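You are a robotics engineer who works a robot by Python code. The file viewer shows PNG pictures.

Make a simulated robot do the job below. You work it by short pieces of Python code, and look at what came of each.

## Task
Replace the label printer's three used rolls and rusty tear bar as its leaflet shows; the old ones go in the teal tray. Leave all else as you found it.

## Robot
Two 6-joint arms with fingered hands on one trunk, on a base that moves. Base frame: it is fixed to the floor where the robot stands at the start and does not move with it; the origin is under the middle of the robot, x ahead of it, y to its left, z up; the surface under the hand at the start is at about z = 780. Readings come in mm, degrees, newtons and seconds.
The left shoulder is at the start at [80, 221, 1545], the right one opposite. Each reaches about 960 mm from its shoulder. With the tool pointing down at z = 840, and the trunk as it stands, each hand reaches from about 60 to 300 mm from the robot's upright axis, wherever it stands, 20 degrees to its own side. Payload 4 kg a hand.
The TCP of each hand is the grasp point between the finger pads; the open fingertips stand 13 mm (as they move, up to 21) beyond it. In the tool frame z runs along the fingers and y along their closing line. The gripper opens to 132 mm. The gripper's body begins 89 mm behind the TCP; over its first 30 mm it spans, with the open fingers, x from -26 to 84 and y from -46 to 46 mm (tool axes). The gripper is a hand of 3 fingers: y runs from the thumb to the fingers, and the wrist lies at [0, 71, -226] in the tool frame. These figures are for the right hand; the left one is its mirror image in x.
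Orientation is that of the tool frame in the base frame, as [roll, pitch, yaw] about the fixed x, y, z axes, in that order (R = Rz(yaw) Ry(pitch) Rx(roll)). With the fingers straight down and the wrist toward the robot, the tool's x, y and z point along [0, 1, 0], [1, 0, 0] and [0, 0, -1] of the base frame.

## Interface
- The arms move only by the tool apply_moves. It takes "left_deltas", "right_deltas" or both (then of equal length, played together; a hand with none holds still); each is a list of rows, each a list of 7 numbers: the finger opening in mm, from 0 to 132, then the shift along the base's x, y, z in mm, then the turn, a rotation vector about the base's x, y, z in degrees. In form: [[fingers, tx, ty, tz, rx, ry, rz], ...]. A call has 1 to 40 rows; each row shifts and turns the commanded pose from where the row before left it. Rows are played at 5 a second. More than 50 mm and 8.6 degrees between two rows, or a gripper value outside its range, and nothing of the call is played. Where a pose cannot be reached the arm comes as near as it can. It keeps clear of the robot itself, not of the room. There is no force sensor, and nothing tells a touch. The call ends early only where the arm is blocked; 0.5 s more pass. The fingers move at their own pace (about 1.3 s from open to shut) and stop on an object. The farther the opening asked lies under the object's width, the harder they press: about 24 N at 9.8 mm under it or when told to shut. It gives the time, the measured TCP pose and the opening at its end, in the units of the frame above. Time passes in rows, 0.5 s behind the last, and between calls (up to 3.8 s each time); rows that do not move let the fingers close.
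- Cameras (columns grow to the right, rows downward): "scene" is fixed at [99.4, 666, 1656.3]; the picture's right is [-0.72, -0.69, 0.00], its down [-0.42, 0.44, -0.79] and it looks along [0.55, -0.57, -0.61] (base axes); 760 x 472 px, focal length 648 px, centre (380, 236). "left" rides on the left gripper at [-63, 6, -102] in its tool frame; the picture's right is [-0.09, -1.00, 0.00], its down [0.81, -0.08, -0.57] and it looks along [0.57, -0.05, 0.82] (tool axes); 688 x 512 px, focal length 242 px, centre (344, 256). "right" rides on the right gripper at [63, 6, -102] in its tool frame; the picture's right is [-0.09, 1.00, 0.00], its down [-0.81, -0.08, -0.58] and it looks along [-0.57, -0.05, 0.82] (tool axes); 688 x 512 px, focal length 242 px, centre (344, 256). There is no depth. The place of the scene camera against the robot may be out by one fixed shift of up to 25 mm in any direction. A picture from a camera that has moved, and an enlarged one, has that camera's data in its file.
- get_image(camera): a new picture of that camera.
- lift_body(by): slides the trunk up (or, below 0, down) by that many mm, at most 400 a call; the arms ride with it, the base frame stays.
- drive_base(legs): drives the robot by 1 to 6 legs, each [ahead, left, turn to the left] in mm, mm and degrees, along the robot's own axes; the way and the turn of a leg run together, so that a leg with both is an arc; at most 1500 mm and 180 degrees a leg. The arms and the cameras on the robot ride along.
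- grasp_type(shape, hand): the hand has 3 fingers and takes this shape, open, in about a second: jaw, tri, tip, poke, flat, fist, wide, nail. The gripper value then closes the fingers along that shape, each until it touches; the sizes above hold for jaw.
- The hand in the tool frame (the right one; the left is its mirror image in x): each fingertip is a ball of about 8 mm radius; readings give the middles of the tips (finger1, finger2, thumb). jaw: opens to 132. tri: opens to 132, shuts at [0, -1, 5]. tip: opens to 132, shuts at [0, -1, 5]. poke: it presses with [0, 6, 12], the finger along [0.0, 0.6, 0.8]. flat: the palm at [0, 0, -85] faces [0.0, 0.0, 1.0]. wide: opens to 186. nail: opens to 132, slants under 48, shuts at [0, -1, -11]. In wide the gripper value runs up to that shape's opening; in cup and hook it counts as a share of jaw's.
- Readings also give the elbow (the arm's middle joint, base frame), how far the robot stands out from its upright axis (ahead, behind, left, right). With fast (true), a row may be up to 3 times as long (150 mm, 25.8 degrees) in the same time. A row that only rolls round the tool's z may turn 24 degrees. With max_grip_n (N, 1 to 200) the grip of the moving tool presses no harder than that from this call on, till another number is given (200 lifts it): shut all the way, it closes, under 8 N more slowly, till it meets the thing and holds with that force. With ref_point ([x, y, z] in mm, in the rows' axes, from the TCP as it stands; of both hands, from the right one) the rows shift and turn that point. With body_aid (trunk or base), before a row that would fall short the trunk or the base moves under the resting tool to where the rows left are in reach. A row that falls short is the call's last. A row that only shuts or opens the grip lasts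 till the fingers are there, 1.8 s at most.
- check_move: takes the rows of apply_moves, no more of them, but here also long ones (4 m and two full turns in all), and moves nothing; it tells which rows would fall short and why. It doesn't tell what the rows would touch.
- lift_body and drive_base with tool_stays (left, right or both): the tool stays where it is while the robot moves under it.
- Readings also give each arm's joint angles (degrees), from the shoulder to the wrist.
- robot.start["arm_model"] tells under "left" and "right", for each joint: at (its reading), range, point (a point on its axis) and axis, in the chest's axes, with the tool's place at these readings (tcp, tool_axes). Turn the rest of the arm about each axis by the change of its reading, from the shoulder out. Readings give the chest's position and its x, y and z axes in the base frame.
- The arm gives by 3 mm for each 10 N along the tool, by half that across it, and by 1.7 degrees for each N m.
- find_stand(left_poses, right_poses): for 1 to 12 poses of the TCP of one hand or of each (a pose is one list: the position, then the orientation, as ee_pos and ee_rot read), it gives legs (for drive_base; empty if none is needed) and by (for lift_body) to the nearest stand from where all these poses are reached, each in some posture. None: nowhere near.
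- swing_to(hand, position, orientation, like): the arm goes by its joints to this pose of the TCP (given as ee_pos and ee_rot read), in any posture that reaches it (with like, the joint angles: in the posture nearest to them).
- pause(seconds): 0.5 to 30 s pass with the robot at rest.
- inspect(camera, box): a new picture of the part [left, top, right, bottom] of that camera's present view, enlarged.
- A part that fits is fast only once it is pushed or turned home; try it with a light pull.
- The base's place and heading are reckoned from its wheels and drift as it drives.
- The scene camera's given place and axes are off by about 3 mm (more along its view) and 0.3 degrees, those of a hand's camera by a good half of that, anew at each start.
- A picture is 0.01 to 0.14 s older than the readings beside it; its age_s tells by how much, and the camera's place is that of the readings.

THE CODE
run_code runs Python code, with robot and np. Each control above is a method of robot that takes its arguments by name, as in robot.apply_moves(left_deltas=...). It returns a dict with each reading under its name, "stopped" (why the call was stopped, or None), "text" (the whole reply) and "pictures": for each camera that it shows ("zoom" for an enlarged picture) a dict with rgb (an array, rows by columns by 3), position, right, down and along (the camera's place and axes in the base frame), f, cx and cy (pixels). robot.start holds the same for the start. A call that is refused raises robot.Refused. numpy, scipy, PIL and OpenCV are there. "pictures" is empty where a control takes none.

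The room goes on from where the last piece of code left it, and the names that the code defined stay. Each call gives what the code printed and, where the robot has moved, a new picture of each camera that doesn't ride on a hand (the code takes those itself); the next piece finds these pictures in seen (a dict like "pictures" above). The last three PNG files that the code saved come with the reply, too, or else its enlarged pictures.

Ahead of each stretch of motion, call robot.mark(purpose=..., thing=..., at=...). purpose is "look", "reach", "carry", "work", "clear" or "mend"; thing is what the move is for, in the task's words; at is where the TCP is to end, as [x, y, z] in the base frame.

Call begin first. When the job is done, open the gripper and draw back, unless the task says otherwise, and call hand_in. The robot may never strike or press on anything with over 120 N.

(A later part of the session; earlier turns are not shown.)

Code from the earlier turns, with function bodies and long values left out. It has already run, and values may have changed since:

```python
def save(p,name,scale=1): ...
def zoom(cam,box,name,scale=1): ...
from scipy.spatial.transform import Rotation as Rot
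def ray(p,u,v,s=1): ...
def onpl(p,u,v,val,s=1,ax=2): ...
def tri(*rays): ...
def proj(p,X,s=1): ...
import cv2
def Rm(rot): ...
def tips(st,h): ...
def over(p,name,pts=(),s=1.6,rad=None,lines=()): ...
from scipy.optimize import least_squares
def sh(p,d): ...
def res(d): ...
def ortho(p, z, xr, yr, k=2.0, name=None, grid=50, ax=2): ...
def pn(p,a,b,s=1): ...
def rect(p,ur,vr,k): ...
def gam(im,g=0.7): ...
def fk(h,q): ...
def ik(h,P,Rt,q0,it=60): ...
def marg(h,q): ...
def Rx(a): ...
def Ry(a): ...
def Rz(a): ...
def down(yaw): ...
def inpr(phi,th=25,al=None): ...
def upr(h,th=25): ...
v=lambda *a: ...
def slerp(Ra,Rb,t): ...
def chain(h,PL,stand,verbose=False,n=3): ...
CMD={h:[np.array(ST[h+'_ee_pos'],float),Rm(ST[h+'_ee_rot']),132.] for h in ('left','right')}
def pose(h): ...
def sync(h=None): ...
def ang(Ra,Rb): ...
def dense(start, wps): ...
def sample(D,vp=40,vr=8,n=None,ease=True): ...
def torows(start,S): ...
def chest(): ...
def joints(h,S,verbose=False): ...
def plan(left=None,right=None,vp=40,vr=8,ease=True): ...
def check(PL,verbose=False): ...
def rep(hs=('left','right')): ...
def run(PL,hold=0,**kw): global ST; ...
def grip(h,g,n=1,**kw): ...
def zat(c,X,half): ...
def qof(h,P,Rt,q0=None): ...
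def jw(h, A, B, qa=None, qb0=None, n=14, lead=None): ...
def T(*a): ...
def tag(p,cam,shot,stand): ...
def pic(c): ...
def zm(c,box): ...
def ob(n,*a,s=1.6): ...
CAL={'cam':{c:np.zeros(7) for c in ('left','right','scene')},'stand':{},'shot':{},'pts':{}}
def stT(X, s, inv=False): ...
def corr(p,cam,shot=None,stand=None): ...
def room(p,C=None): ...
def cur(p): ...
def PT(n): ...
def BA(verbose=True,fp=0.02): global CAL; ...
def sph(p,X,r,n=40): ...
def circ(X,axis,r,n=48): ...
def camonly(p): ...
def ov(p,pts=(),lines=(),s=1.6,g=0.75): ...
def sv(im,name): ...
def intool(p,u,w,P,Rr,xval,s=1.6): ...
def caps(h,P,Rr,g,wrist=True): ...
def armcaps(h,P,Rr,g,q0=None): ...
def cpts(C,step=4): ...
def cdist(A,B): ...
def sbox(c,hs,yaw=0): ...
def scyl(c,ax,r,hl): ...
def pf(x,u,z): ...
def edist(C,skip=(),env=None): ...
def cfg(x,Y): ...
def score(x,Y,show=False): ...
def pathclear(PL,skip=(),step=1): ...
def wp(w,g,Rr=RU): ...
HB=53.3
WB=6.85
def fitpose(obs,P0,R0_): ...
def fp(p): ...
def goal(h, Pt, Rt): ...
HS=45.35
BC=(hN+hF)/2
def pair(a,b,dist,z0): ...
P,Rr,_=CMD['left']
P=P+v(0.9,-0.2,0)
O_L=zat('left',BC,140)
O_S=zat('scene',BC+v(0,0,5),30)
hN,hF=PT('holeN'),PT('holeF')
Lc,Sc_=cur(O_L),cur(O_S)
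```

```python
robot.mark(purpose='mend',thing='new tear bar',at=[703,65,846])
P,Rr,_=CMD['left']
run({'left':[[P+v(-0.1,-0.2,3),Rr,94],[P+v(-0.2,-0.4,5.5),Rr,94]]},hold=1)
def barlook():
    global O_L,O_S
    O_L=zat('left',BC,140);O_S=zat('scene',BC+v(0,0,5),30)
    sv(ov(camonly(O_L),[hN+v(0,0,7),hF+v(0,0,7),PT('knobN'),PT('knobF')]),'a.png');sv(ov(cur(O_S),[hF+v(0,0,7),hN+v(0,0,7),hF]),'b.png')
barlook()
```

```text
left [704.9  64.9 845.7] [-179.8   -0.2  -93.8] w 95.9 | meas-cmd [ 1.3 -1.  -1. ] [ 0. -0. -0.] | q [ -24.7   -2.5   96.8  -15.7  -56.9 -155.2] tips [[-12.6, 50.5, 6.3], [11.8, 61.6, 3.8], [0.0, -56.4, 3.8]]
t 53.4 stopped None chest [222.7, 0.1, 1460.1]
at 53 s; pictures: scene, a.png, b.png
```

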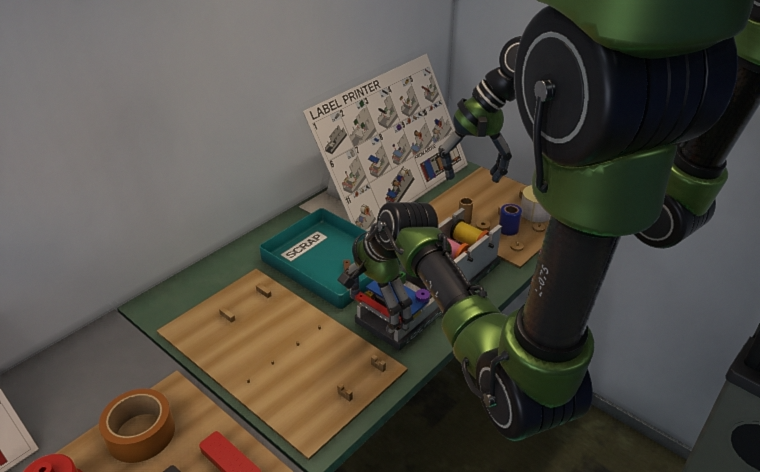

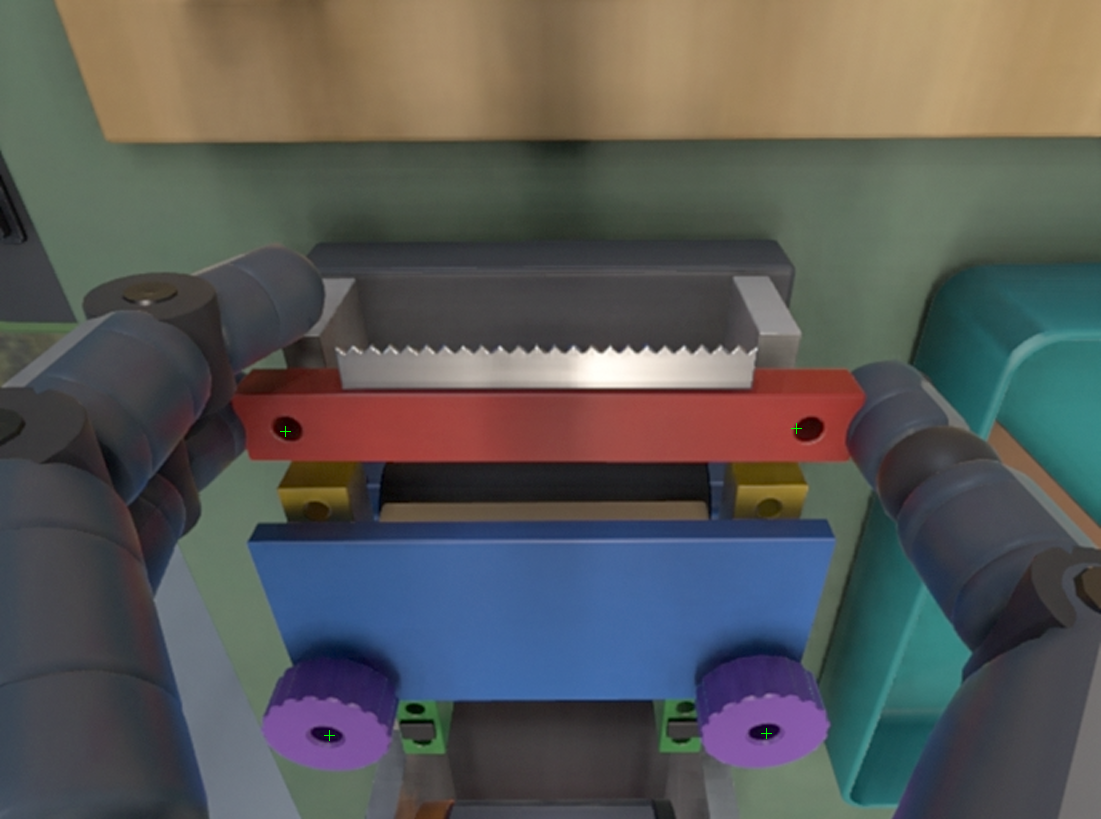

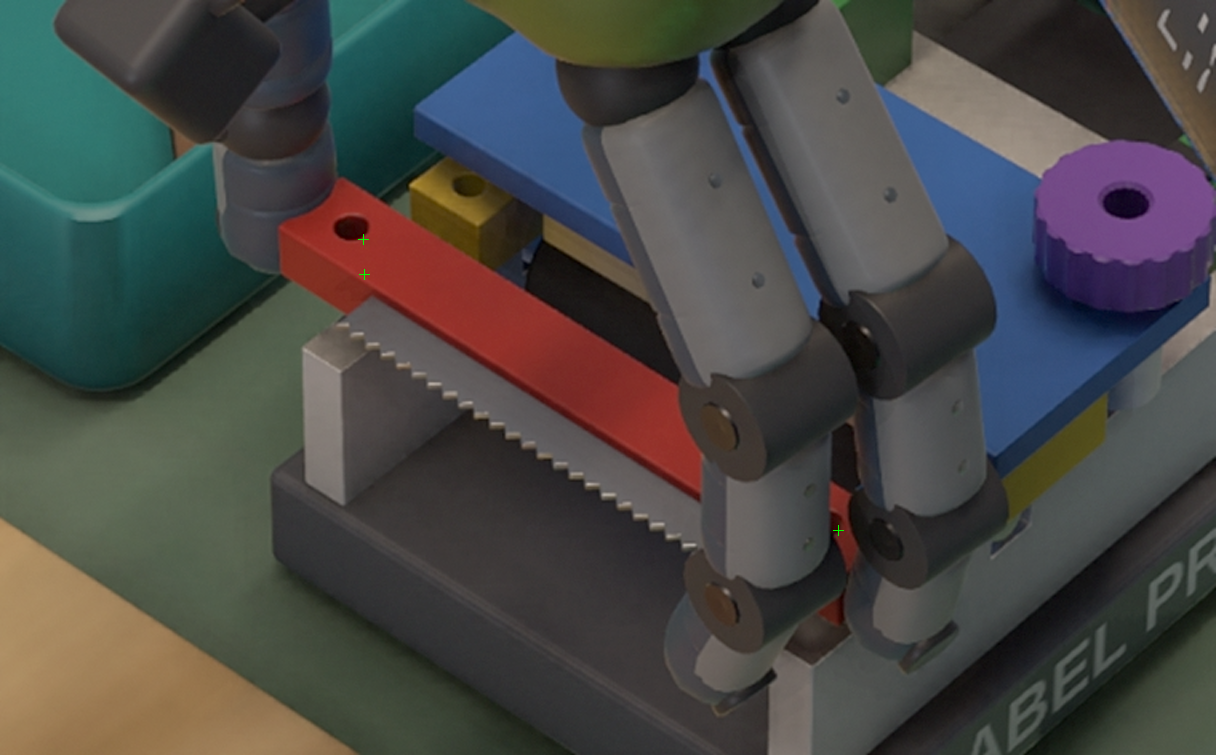

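```python
old=(O_L,O_S);barlook()
print(old[0]['position'],O_L['position'])
def shift(a,b,box):
    x0,y0,x1,y1=[int(t/1.6) for t in box]
    A=cv2.cvtColor(np.asarray(a['rgb']).astype('uint8'),cv2.COLOR_RGB2GRAY)[y0:y1,x0:x1].astype(np.float32);B=cv2.cvtColor(np.asarray(b['rgb']).astype('uint8'),cv2.COLOR_RGB2GRAY)[y0:y1,x0:x1].astype(np.float32)
    return np.array(cv2.phaseCorrelate(A,B,cv2.createHanningWindow(A.shape[::-1],cv2.CV_32F))[0])*1.6
print(shift(old[1],O_S,(270,170,420,320)),shift(old[0],O_L,(250,500,850,790)))
```

```text
[701.1 128.7 948.3] [701.1 128.7 948.3]
[ 0.1 -0.1] [0.8 0. ]
at 53 s; pictures: a.png, b.png
```

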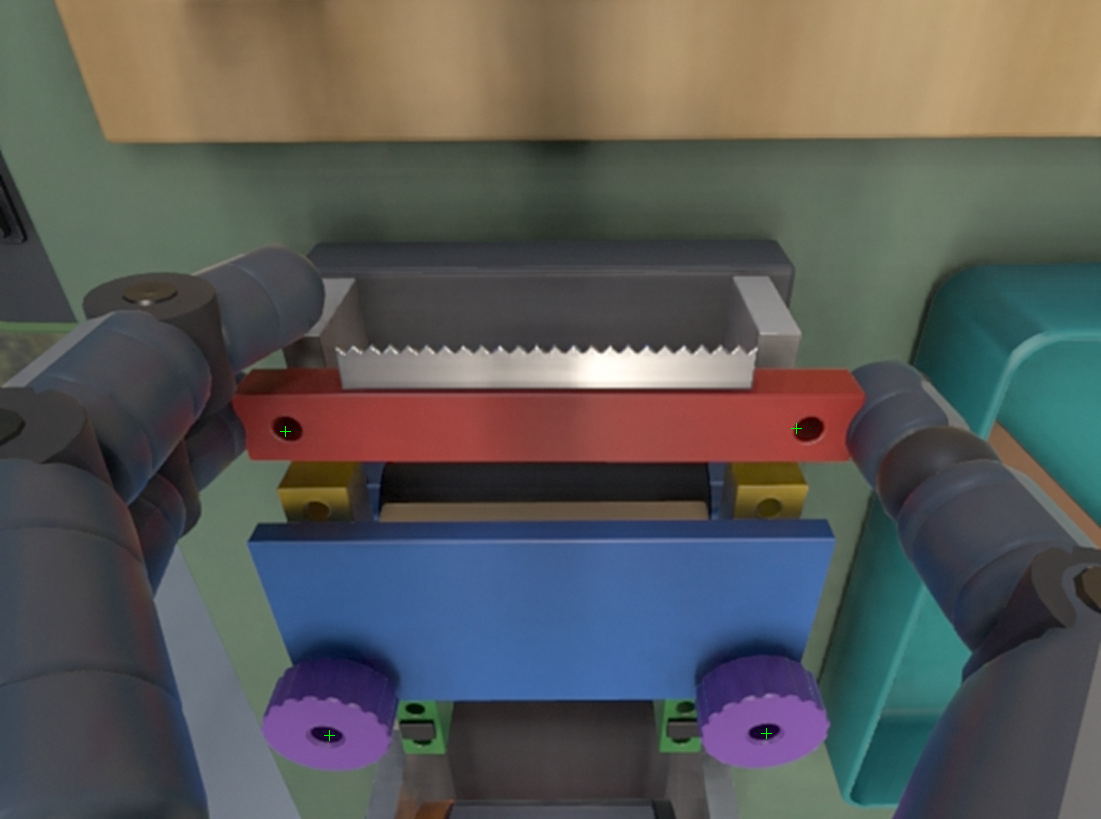

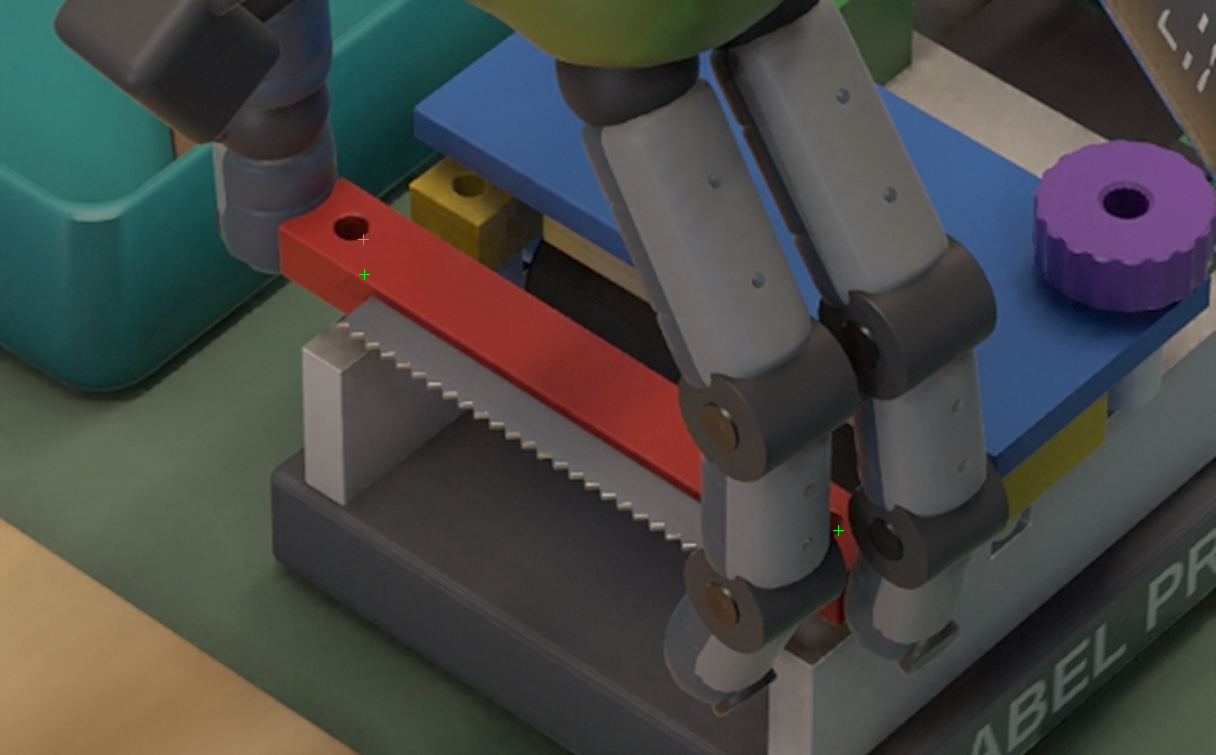

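```python
def barerr(ln,lf,sf,kn=None,kf=None,bn=None,bf=None):
    Lc=camonly(O_L);Sc_=cur(O_S)
    if kn:
        refs=[(PT('knobN'),kn),(PT('knobF'),kf),(PT('blueN'),bn),(PT('blueF'),bf)]
        f=lambda x:np.r_[np.concatenate([(proj(corr(Lc,np.zeros(7),x),X,1.6)-q)/1.2 for X,q in refs]),x[:3]/0.5,x[3:]/0.12]
        x=least_squares(f,np.zeros(6)).x;Lc=corr(Lc,np.zeros(7),x)
    x,e=T((Lc,*lf),(Sc_,*sf));n=onpl(Lc,*ln,x[2]-0.1,1.6)
    with np.printoptions(precision=2): print('far',x-hF,e,'near',n-hN,'span',np.linalg.norm(x-n))
    return (x-hF+n-hN)/2,np.degrees(((x-hF)[1]-(n-hN)[1])/90.7)
e,ye=barerr((287,429),(809,429),(351.5,228),(327.5,735),(765,732),(249,542),(834,539));print(e,ye)
P,Rr,_=CMD['left'];R1=Rz(-ye)@Rr
P1=P+v(-e[0],-e[1],-(e[2]-7.4))
run({'left':[[P1,R1,94]]},hold=1)
barlook()
```

```text
far [2.14 0.3  7.97] [0.02 0.02] near [1.31 1.11 8.14] span 91.55995606620621
[1.7 0.7 8.1] -0.5078008320204909
left [702.3  66.7 845.4] [-179.9    0.   -93.2] w 96.4 | meas-cmd [ 0.4  1.6 -0.7] [0.2 0.1 0.1] | q [ -24.8   -2.6   96.9  -16.2  -57.1 -154.4] tips [[-12.6, 50.5, 6.3], [11.6, 61.9, 4.7], [0.0, -56.4, 3.8]]
t 54.4 stopped None chest [222.8, 0.1, 1460.1]
at 54 s; pictures: scene, a.png, b.png
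```

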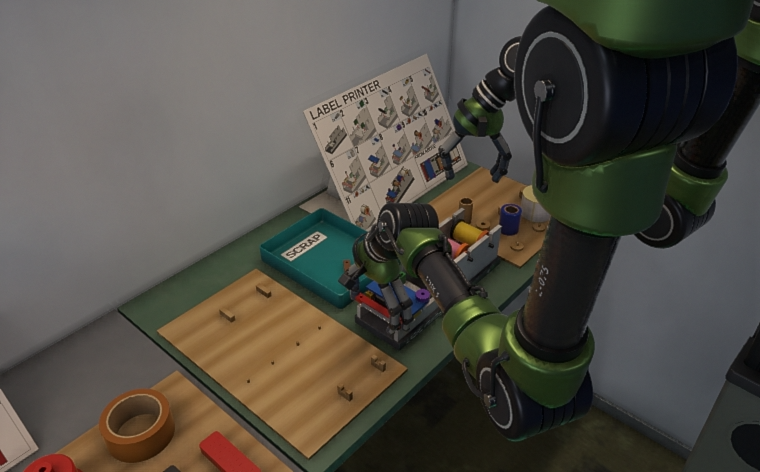

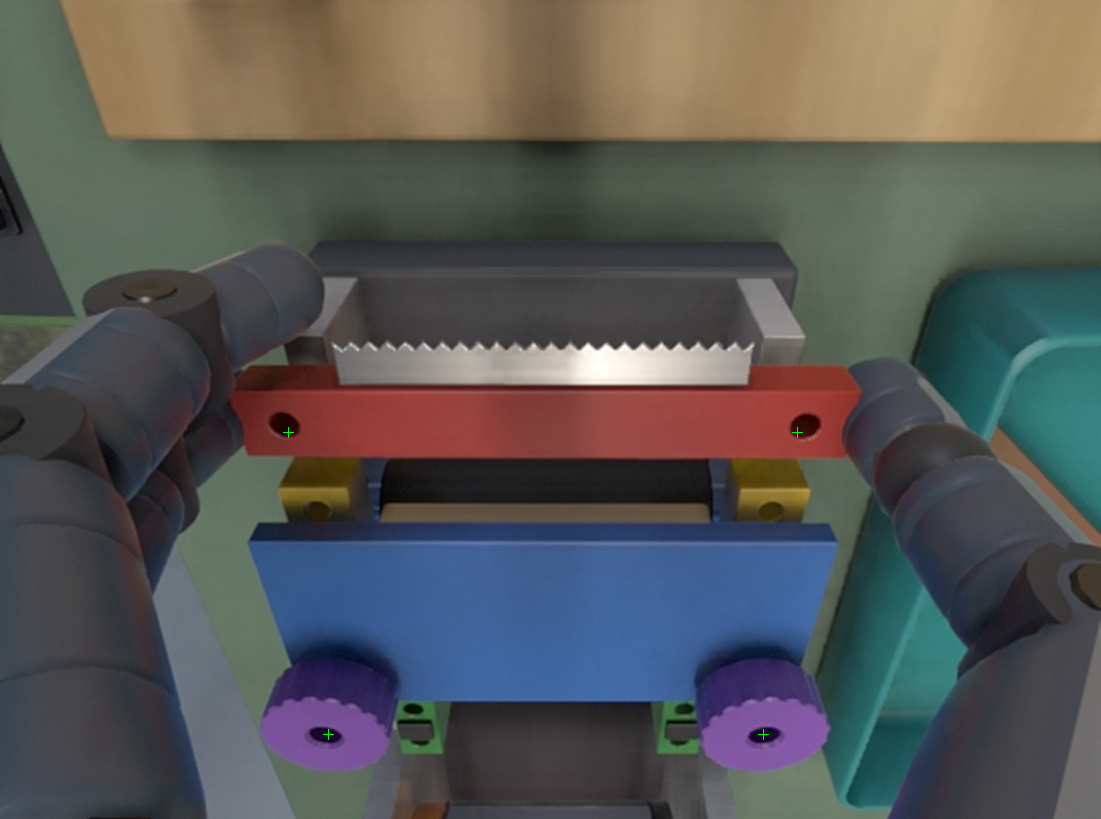

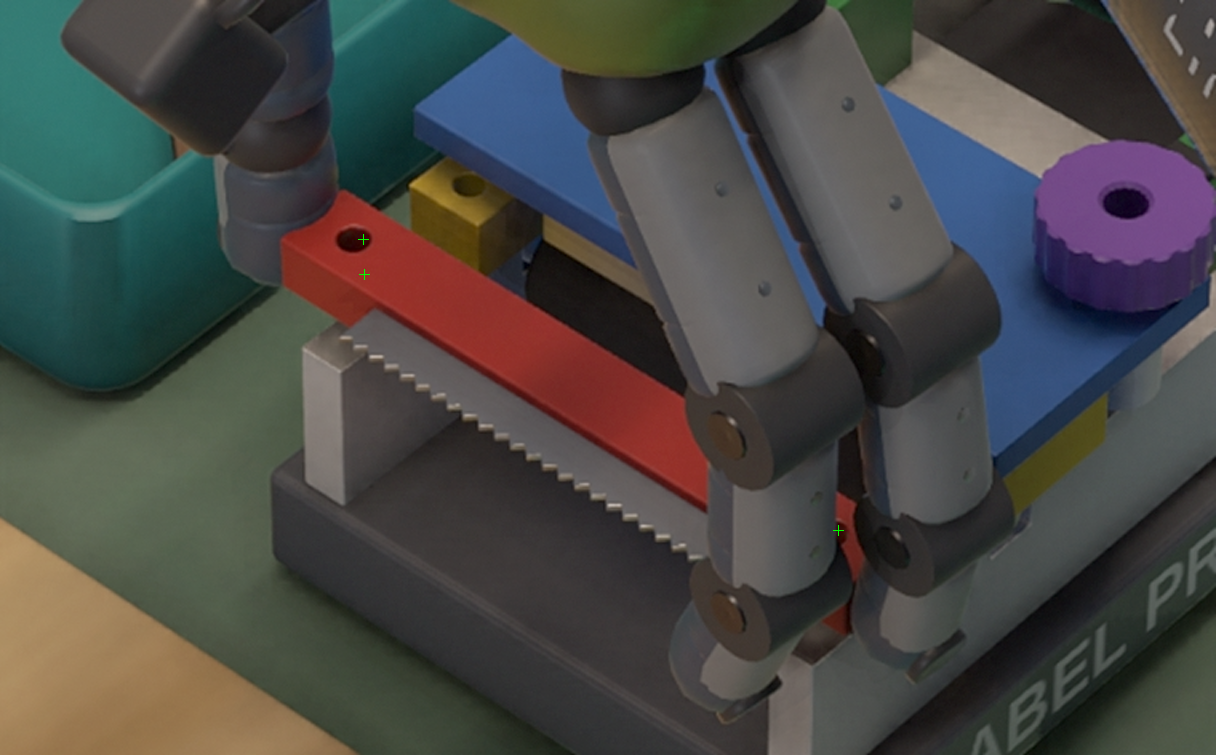

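```python
e,ye=barerr((285,425.5),(806,426),(353.5,239),(325.5,735.5),(765,735.5),(249,542),(837,542));print(e,ye)
```

```text
far [1.28 0.8  6.65] [0.03 0.03] near [0.17 0.95 6.82] span 91.86207710280416
[0.7 0.9 6.7] -0.09504591730864373
at 54 s; pictures: none, as the robot has not moved
```

```python
def barerr(ln,lf,kn,kf,bn,bf):
    Lc=camonly(O_L)
    refs=[(PT('knobN'),kn),(PT('knobF'),kf),(PT('blueN'),bn),(PT('blueF'),bf)]
    f=lambda x:np.r_[np.concatenate([(proj(corr(Lc,np.zeros(7),x),X,1.6)-q)/1.2 for X,q in refs]),x[:3]/0.5,x[3:]/0.12]
    x=least_squares(f,np.zeros(6)).x;Lc=corr(Lc,np.zeros(7),x)
    z=least_squares(lambda z:np.linalg.norm(onpl(Lc,*ln,z[0],1.6)-onpl(Lc,*lf,z[0],1.6))-90.75,[846.]).x[0]
    n,x=onpl(Lc,*ln,z,1.6),onpl(Lc,*lf,z,1.6)
    with np.printoptions(precision=2): print('far',x-hF,'near',n-hN)
    return (x-hF+n-hN)/2
e=barerr((285,425.5),(806,426),(325.5,735.5),(765,735.5),(249,542),(837,542))
P,Rr,_=CMD['left'];P1=P+v(-e[0],-e[1]+0.2,-0.7)
run({'left':[[P1,Rr,94]]},hold=1)
barlook()
```

```text
far [0.76 1.63 7.85] near [0.77 1.86 8.12]
left [701.9  65.8 845.1] [-179.9    0.   -93.2] w 96.5 | meas-cmd [ 0.8  2.2 -0.3] [0.2 0.1 0.1] | q [ -25.2   -2.6   96.8  -16.4  -57.1 -154.1] tips [[-11.8, 49.2, 6.0], [11.6, 61.9, 4.7], [0.0, -56.4, 3.8]]
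t 55.4 stopped None chest [222.8, 0.2, 1460.1]
at 55 s; pictures: scene, a.png, b.png
```

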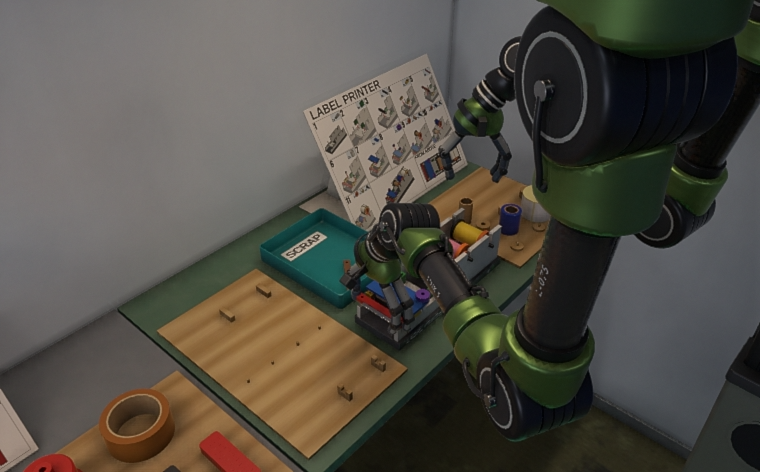

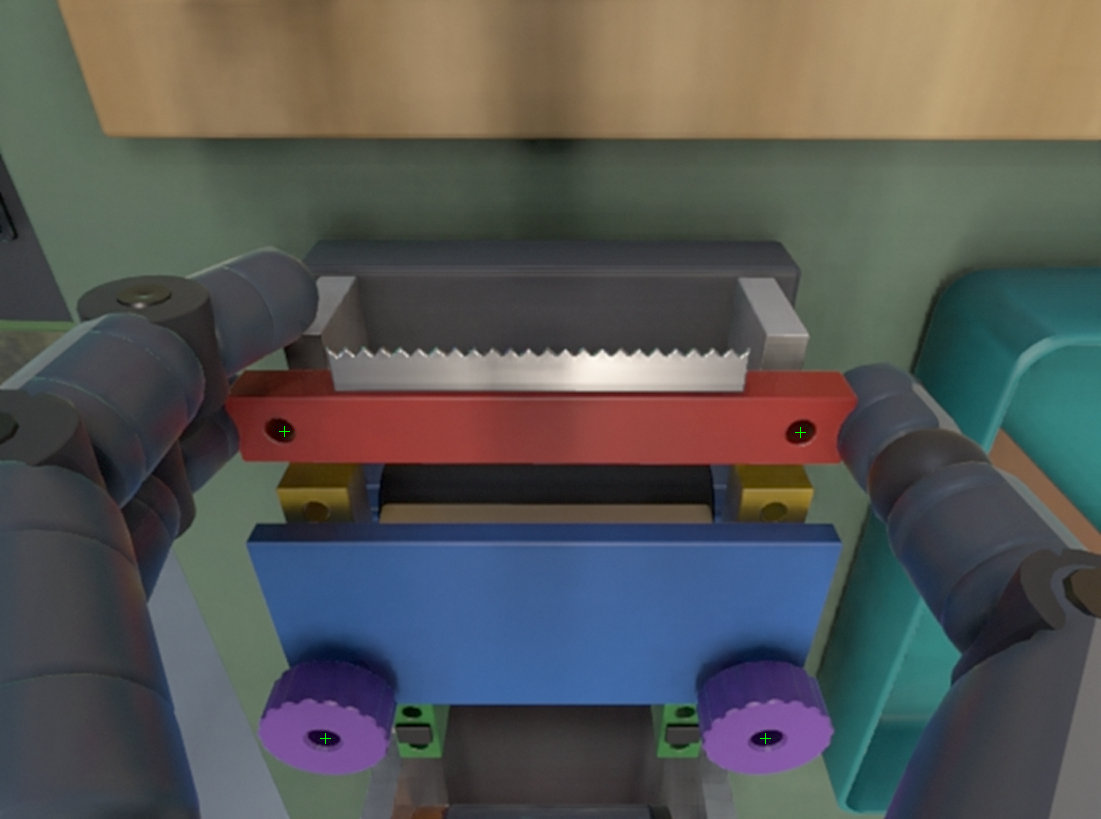

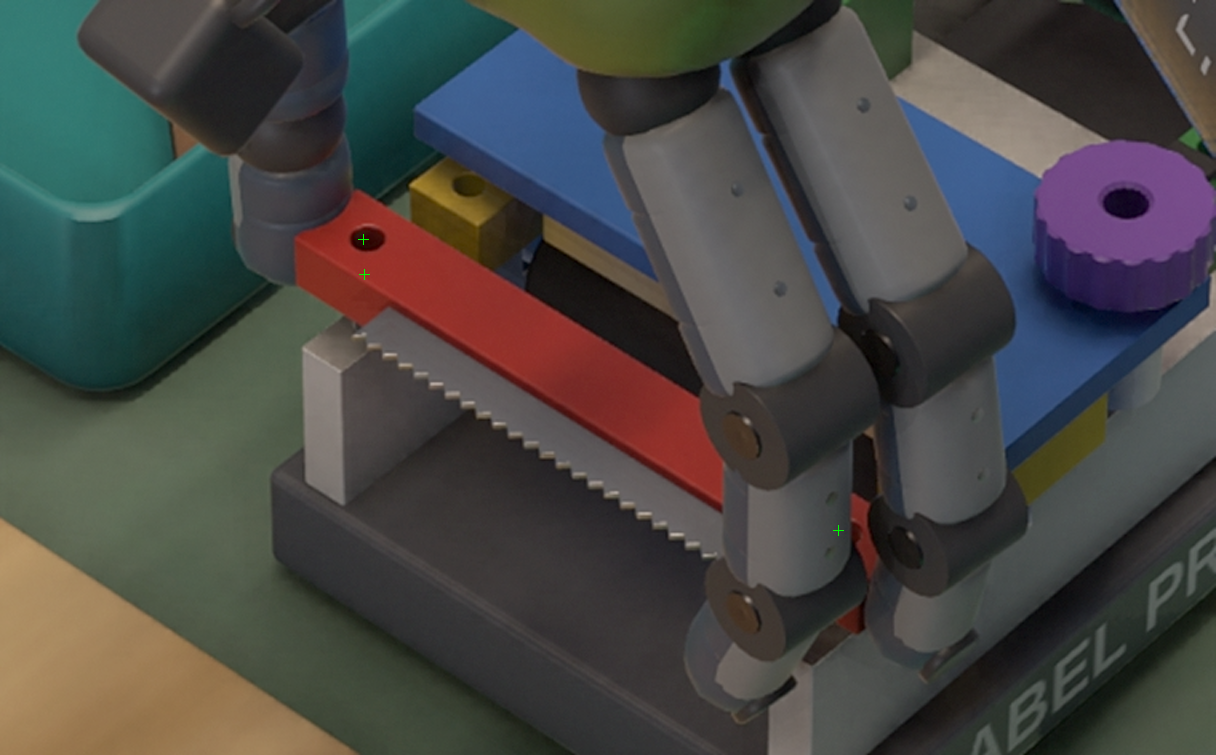

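```python
e=barerr((280.5,431),(801.5,432),(324,739),(767,739),(247,543),(841,543))
if np.hypot(e[0],e[1])<0.6:
    robot.mark(purpose='work',thing='new tear bar',at=[702,65,838])
    P,Rr,_=CMD['left']
    run({'left':[[P+v(0,0,z),Rr,94] for z in (-1.2,-2.5,-4)]})
    barlook()
```

```text
far [-0.21 -0.15  7.29] near [-0.21  0.16  7.56]
left [700.9  63.7 841.1] [-179.9    0.   -93.3] w 97.2 | meas-cmd [-0.2  0.1 -0.3] [ 0.2  0.1 -0. ] | q [ -25.2   -2.7   96.2  -16.5  -56.4 -153.8] tips [[-12.3, 50.7, 5.8], [11.6, 61.9, 4.7], [-0.2, -58.3, 4.1]]
t 56.6 stopped None chest [223.1, 0.2, 1460.1]
at 57 s; pictures: scene, a.png, b.png
```

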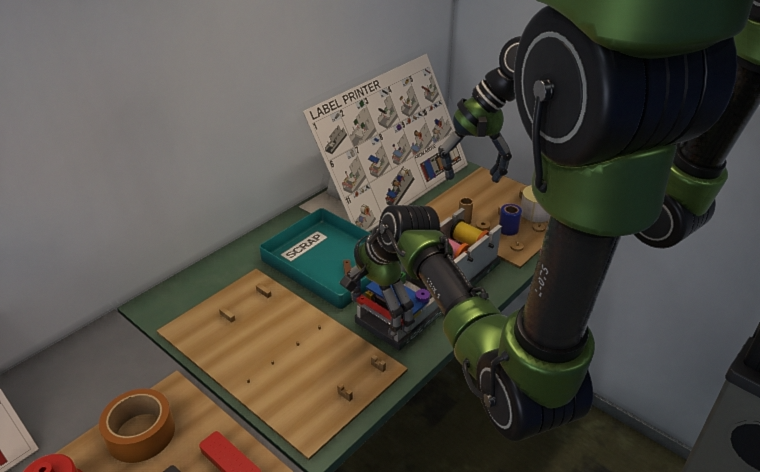

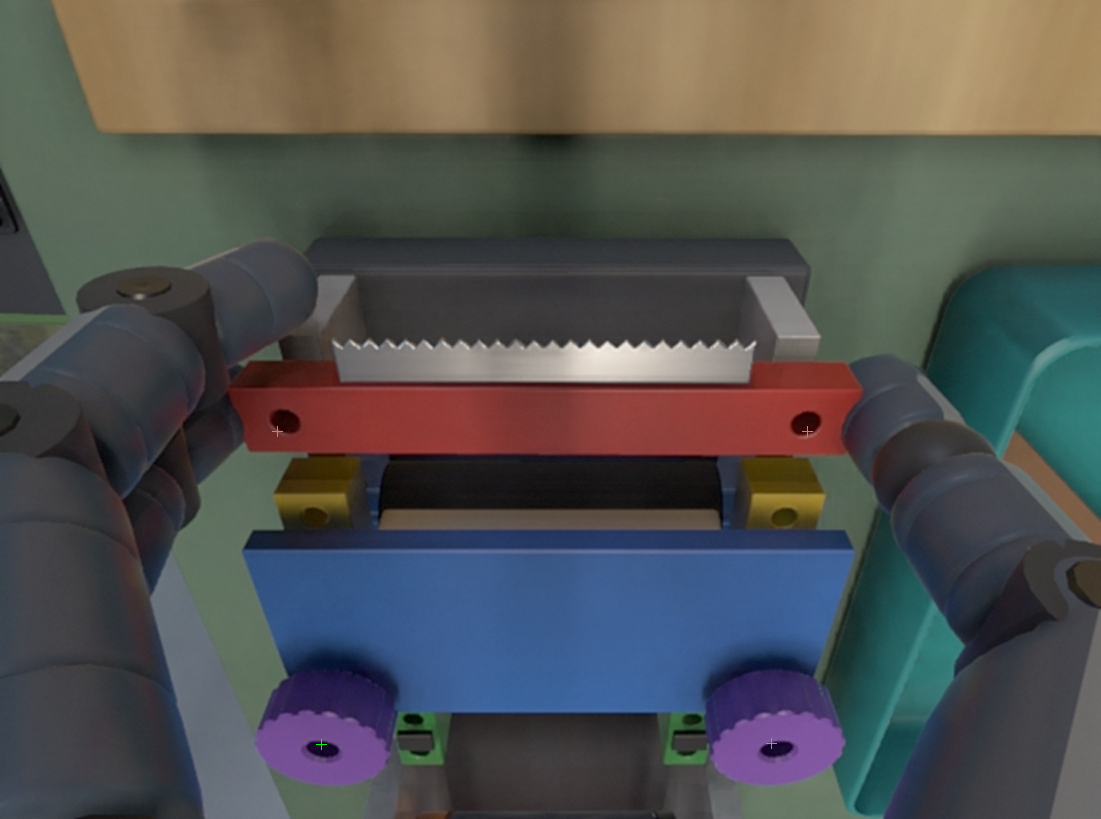

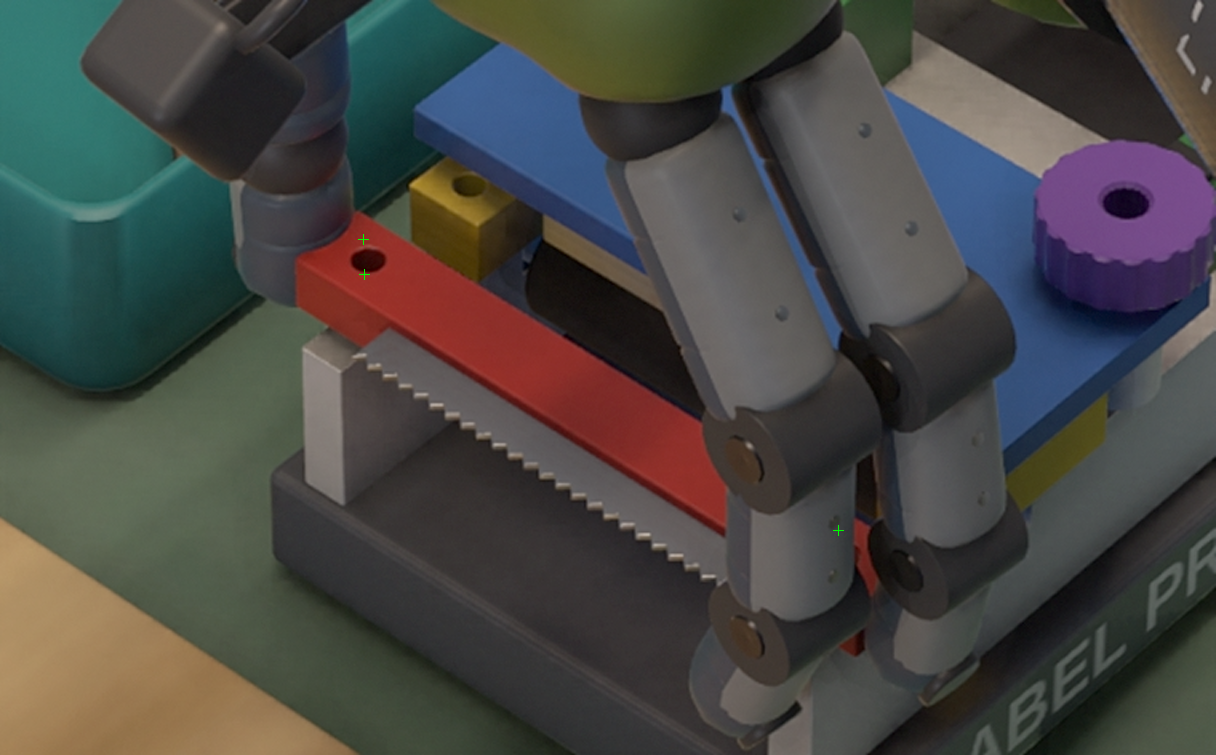

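```python
P,Rr,_=CMD['left']
run({'left':[[P+v(0,0,z),Rr,94] for z in (-2,-4,-6,-8)]})
barlook();sv(ov(cur(O_S),[hF,hN]),'b.png')
```

```text
left [702.4  63.  835.1] [-179.8    0.   -93.2] w 96.7 | meas-cmd [ 1.3 -0.6  1.7] [ 0.2 -0.   0.1] | q [ -25.3   -2.3   94.9  -16.8  -55.5 -153.3] tips [[-12.3, 50.7, 5.8], [11.6, 61.9, 4.7], [0.3, -56.5, 3.4]]
t 57.9 stopped None chest [220.5, 1.0, 1460.6]
at 58 s; pictures: scene, a.png, b.png
```

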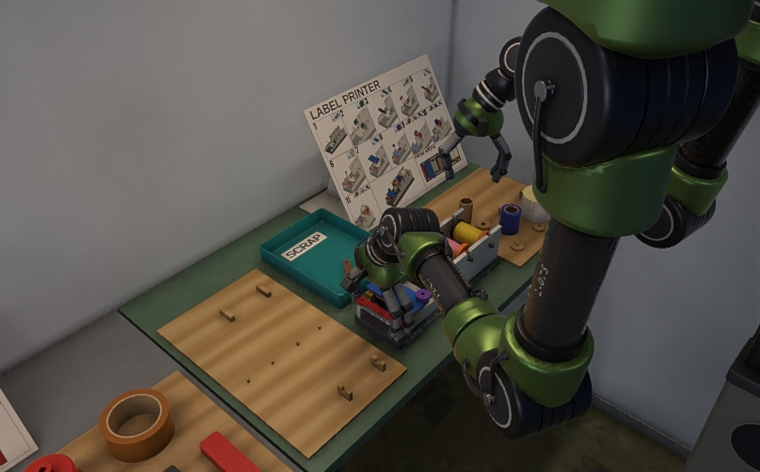

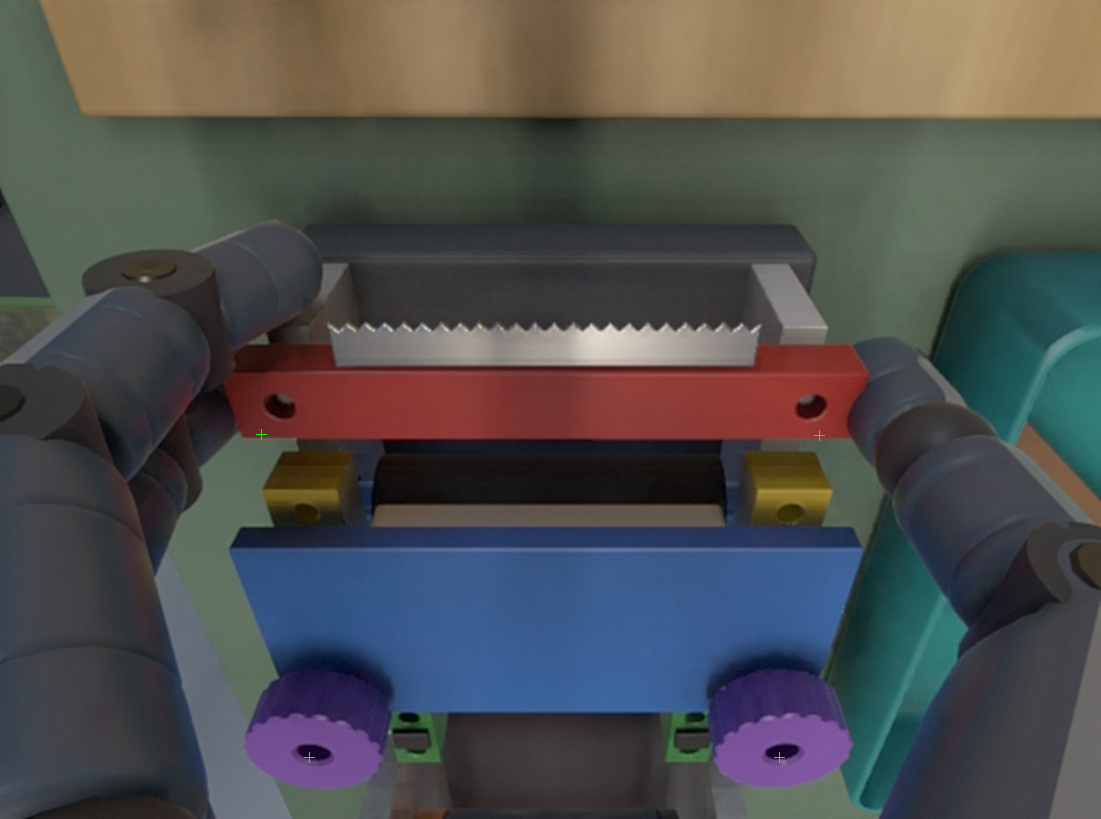

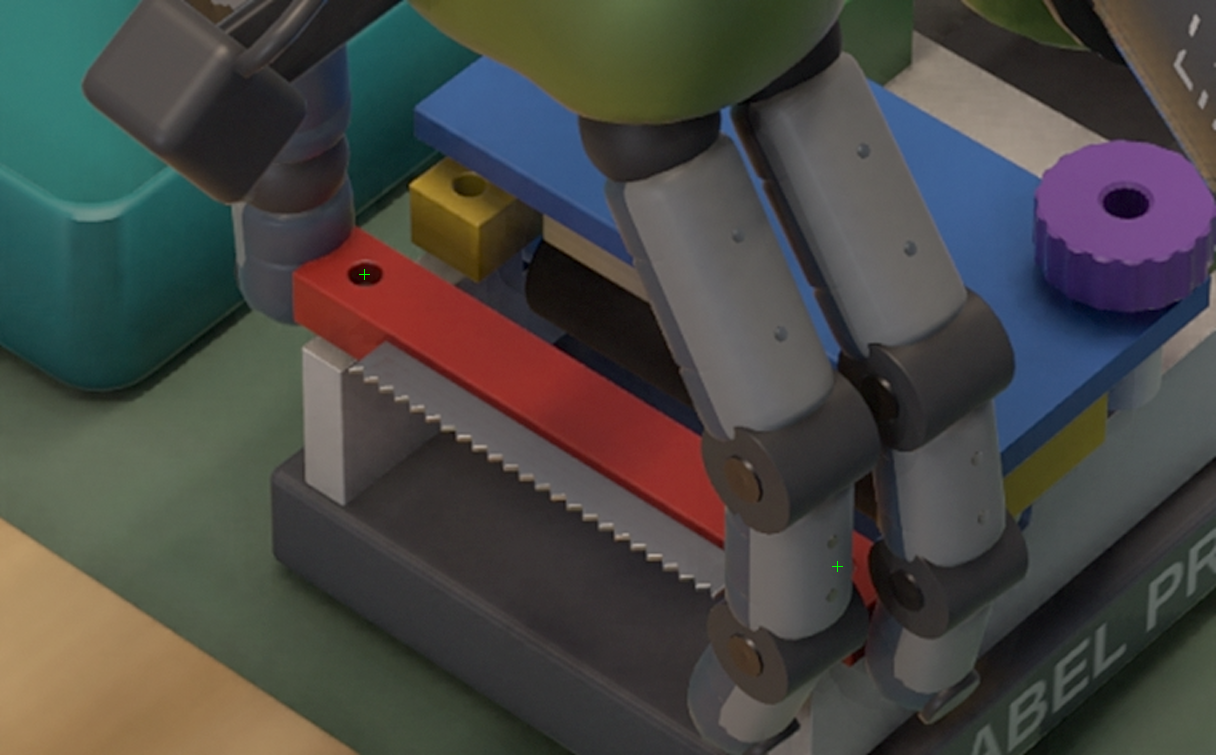

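```python
P,Rr,_=CMD['left'];PSEAT=P.copy()
run({'left':[[P+v(0,0,z),Rr,94] for z in (2.5,4.5,6)]})
barlook();sv(ov(cur(O_S),[hF,hN]),'b.png')
```

```text
left [700.5  63.8 837.2] [180.    0.1 -93.2] w 97.2 | meas-cmd [-0.6  0.2 -2.2] [0.3 0.2 0.1] | q [ -25.4   -2.6   95.5  -16.8  -56.  -153.4] tips [[-12.3, 50.7, 5.8], [11.9, 61.0, 4.3], [-0.1, -57.9, 3.6]]
t 58.7 stopped None chest [222.0, 0.4, 1460.4]
at 59 s; pictures: scene, a.png, b.png
```

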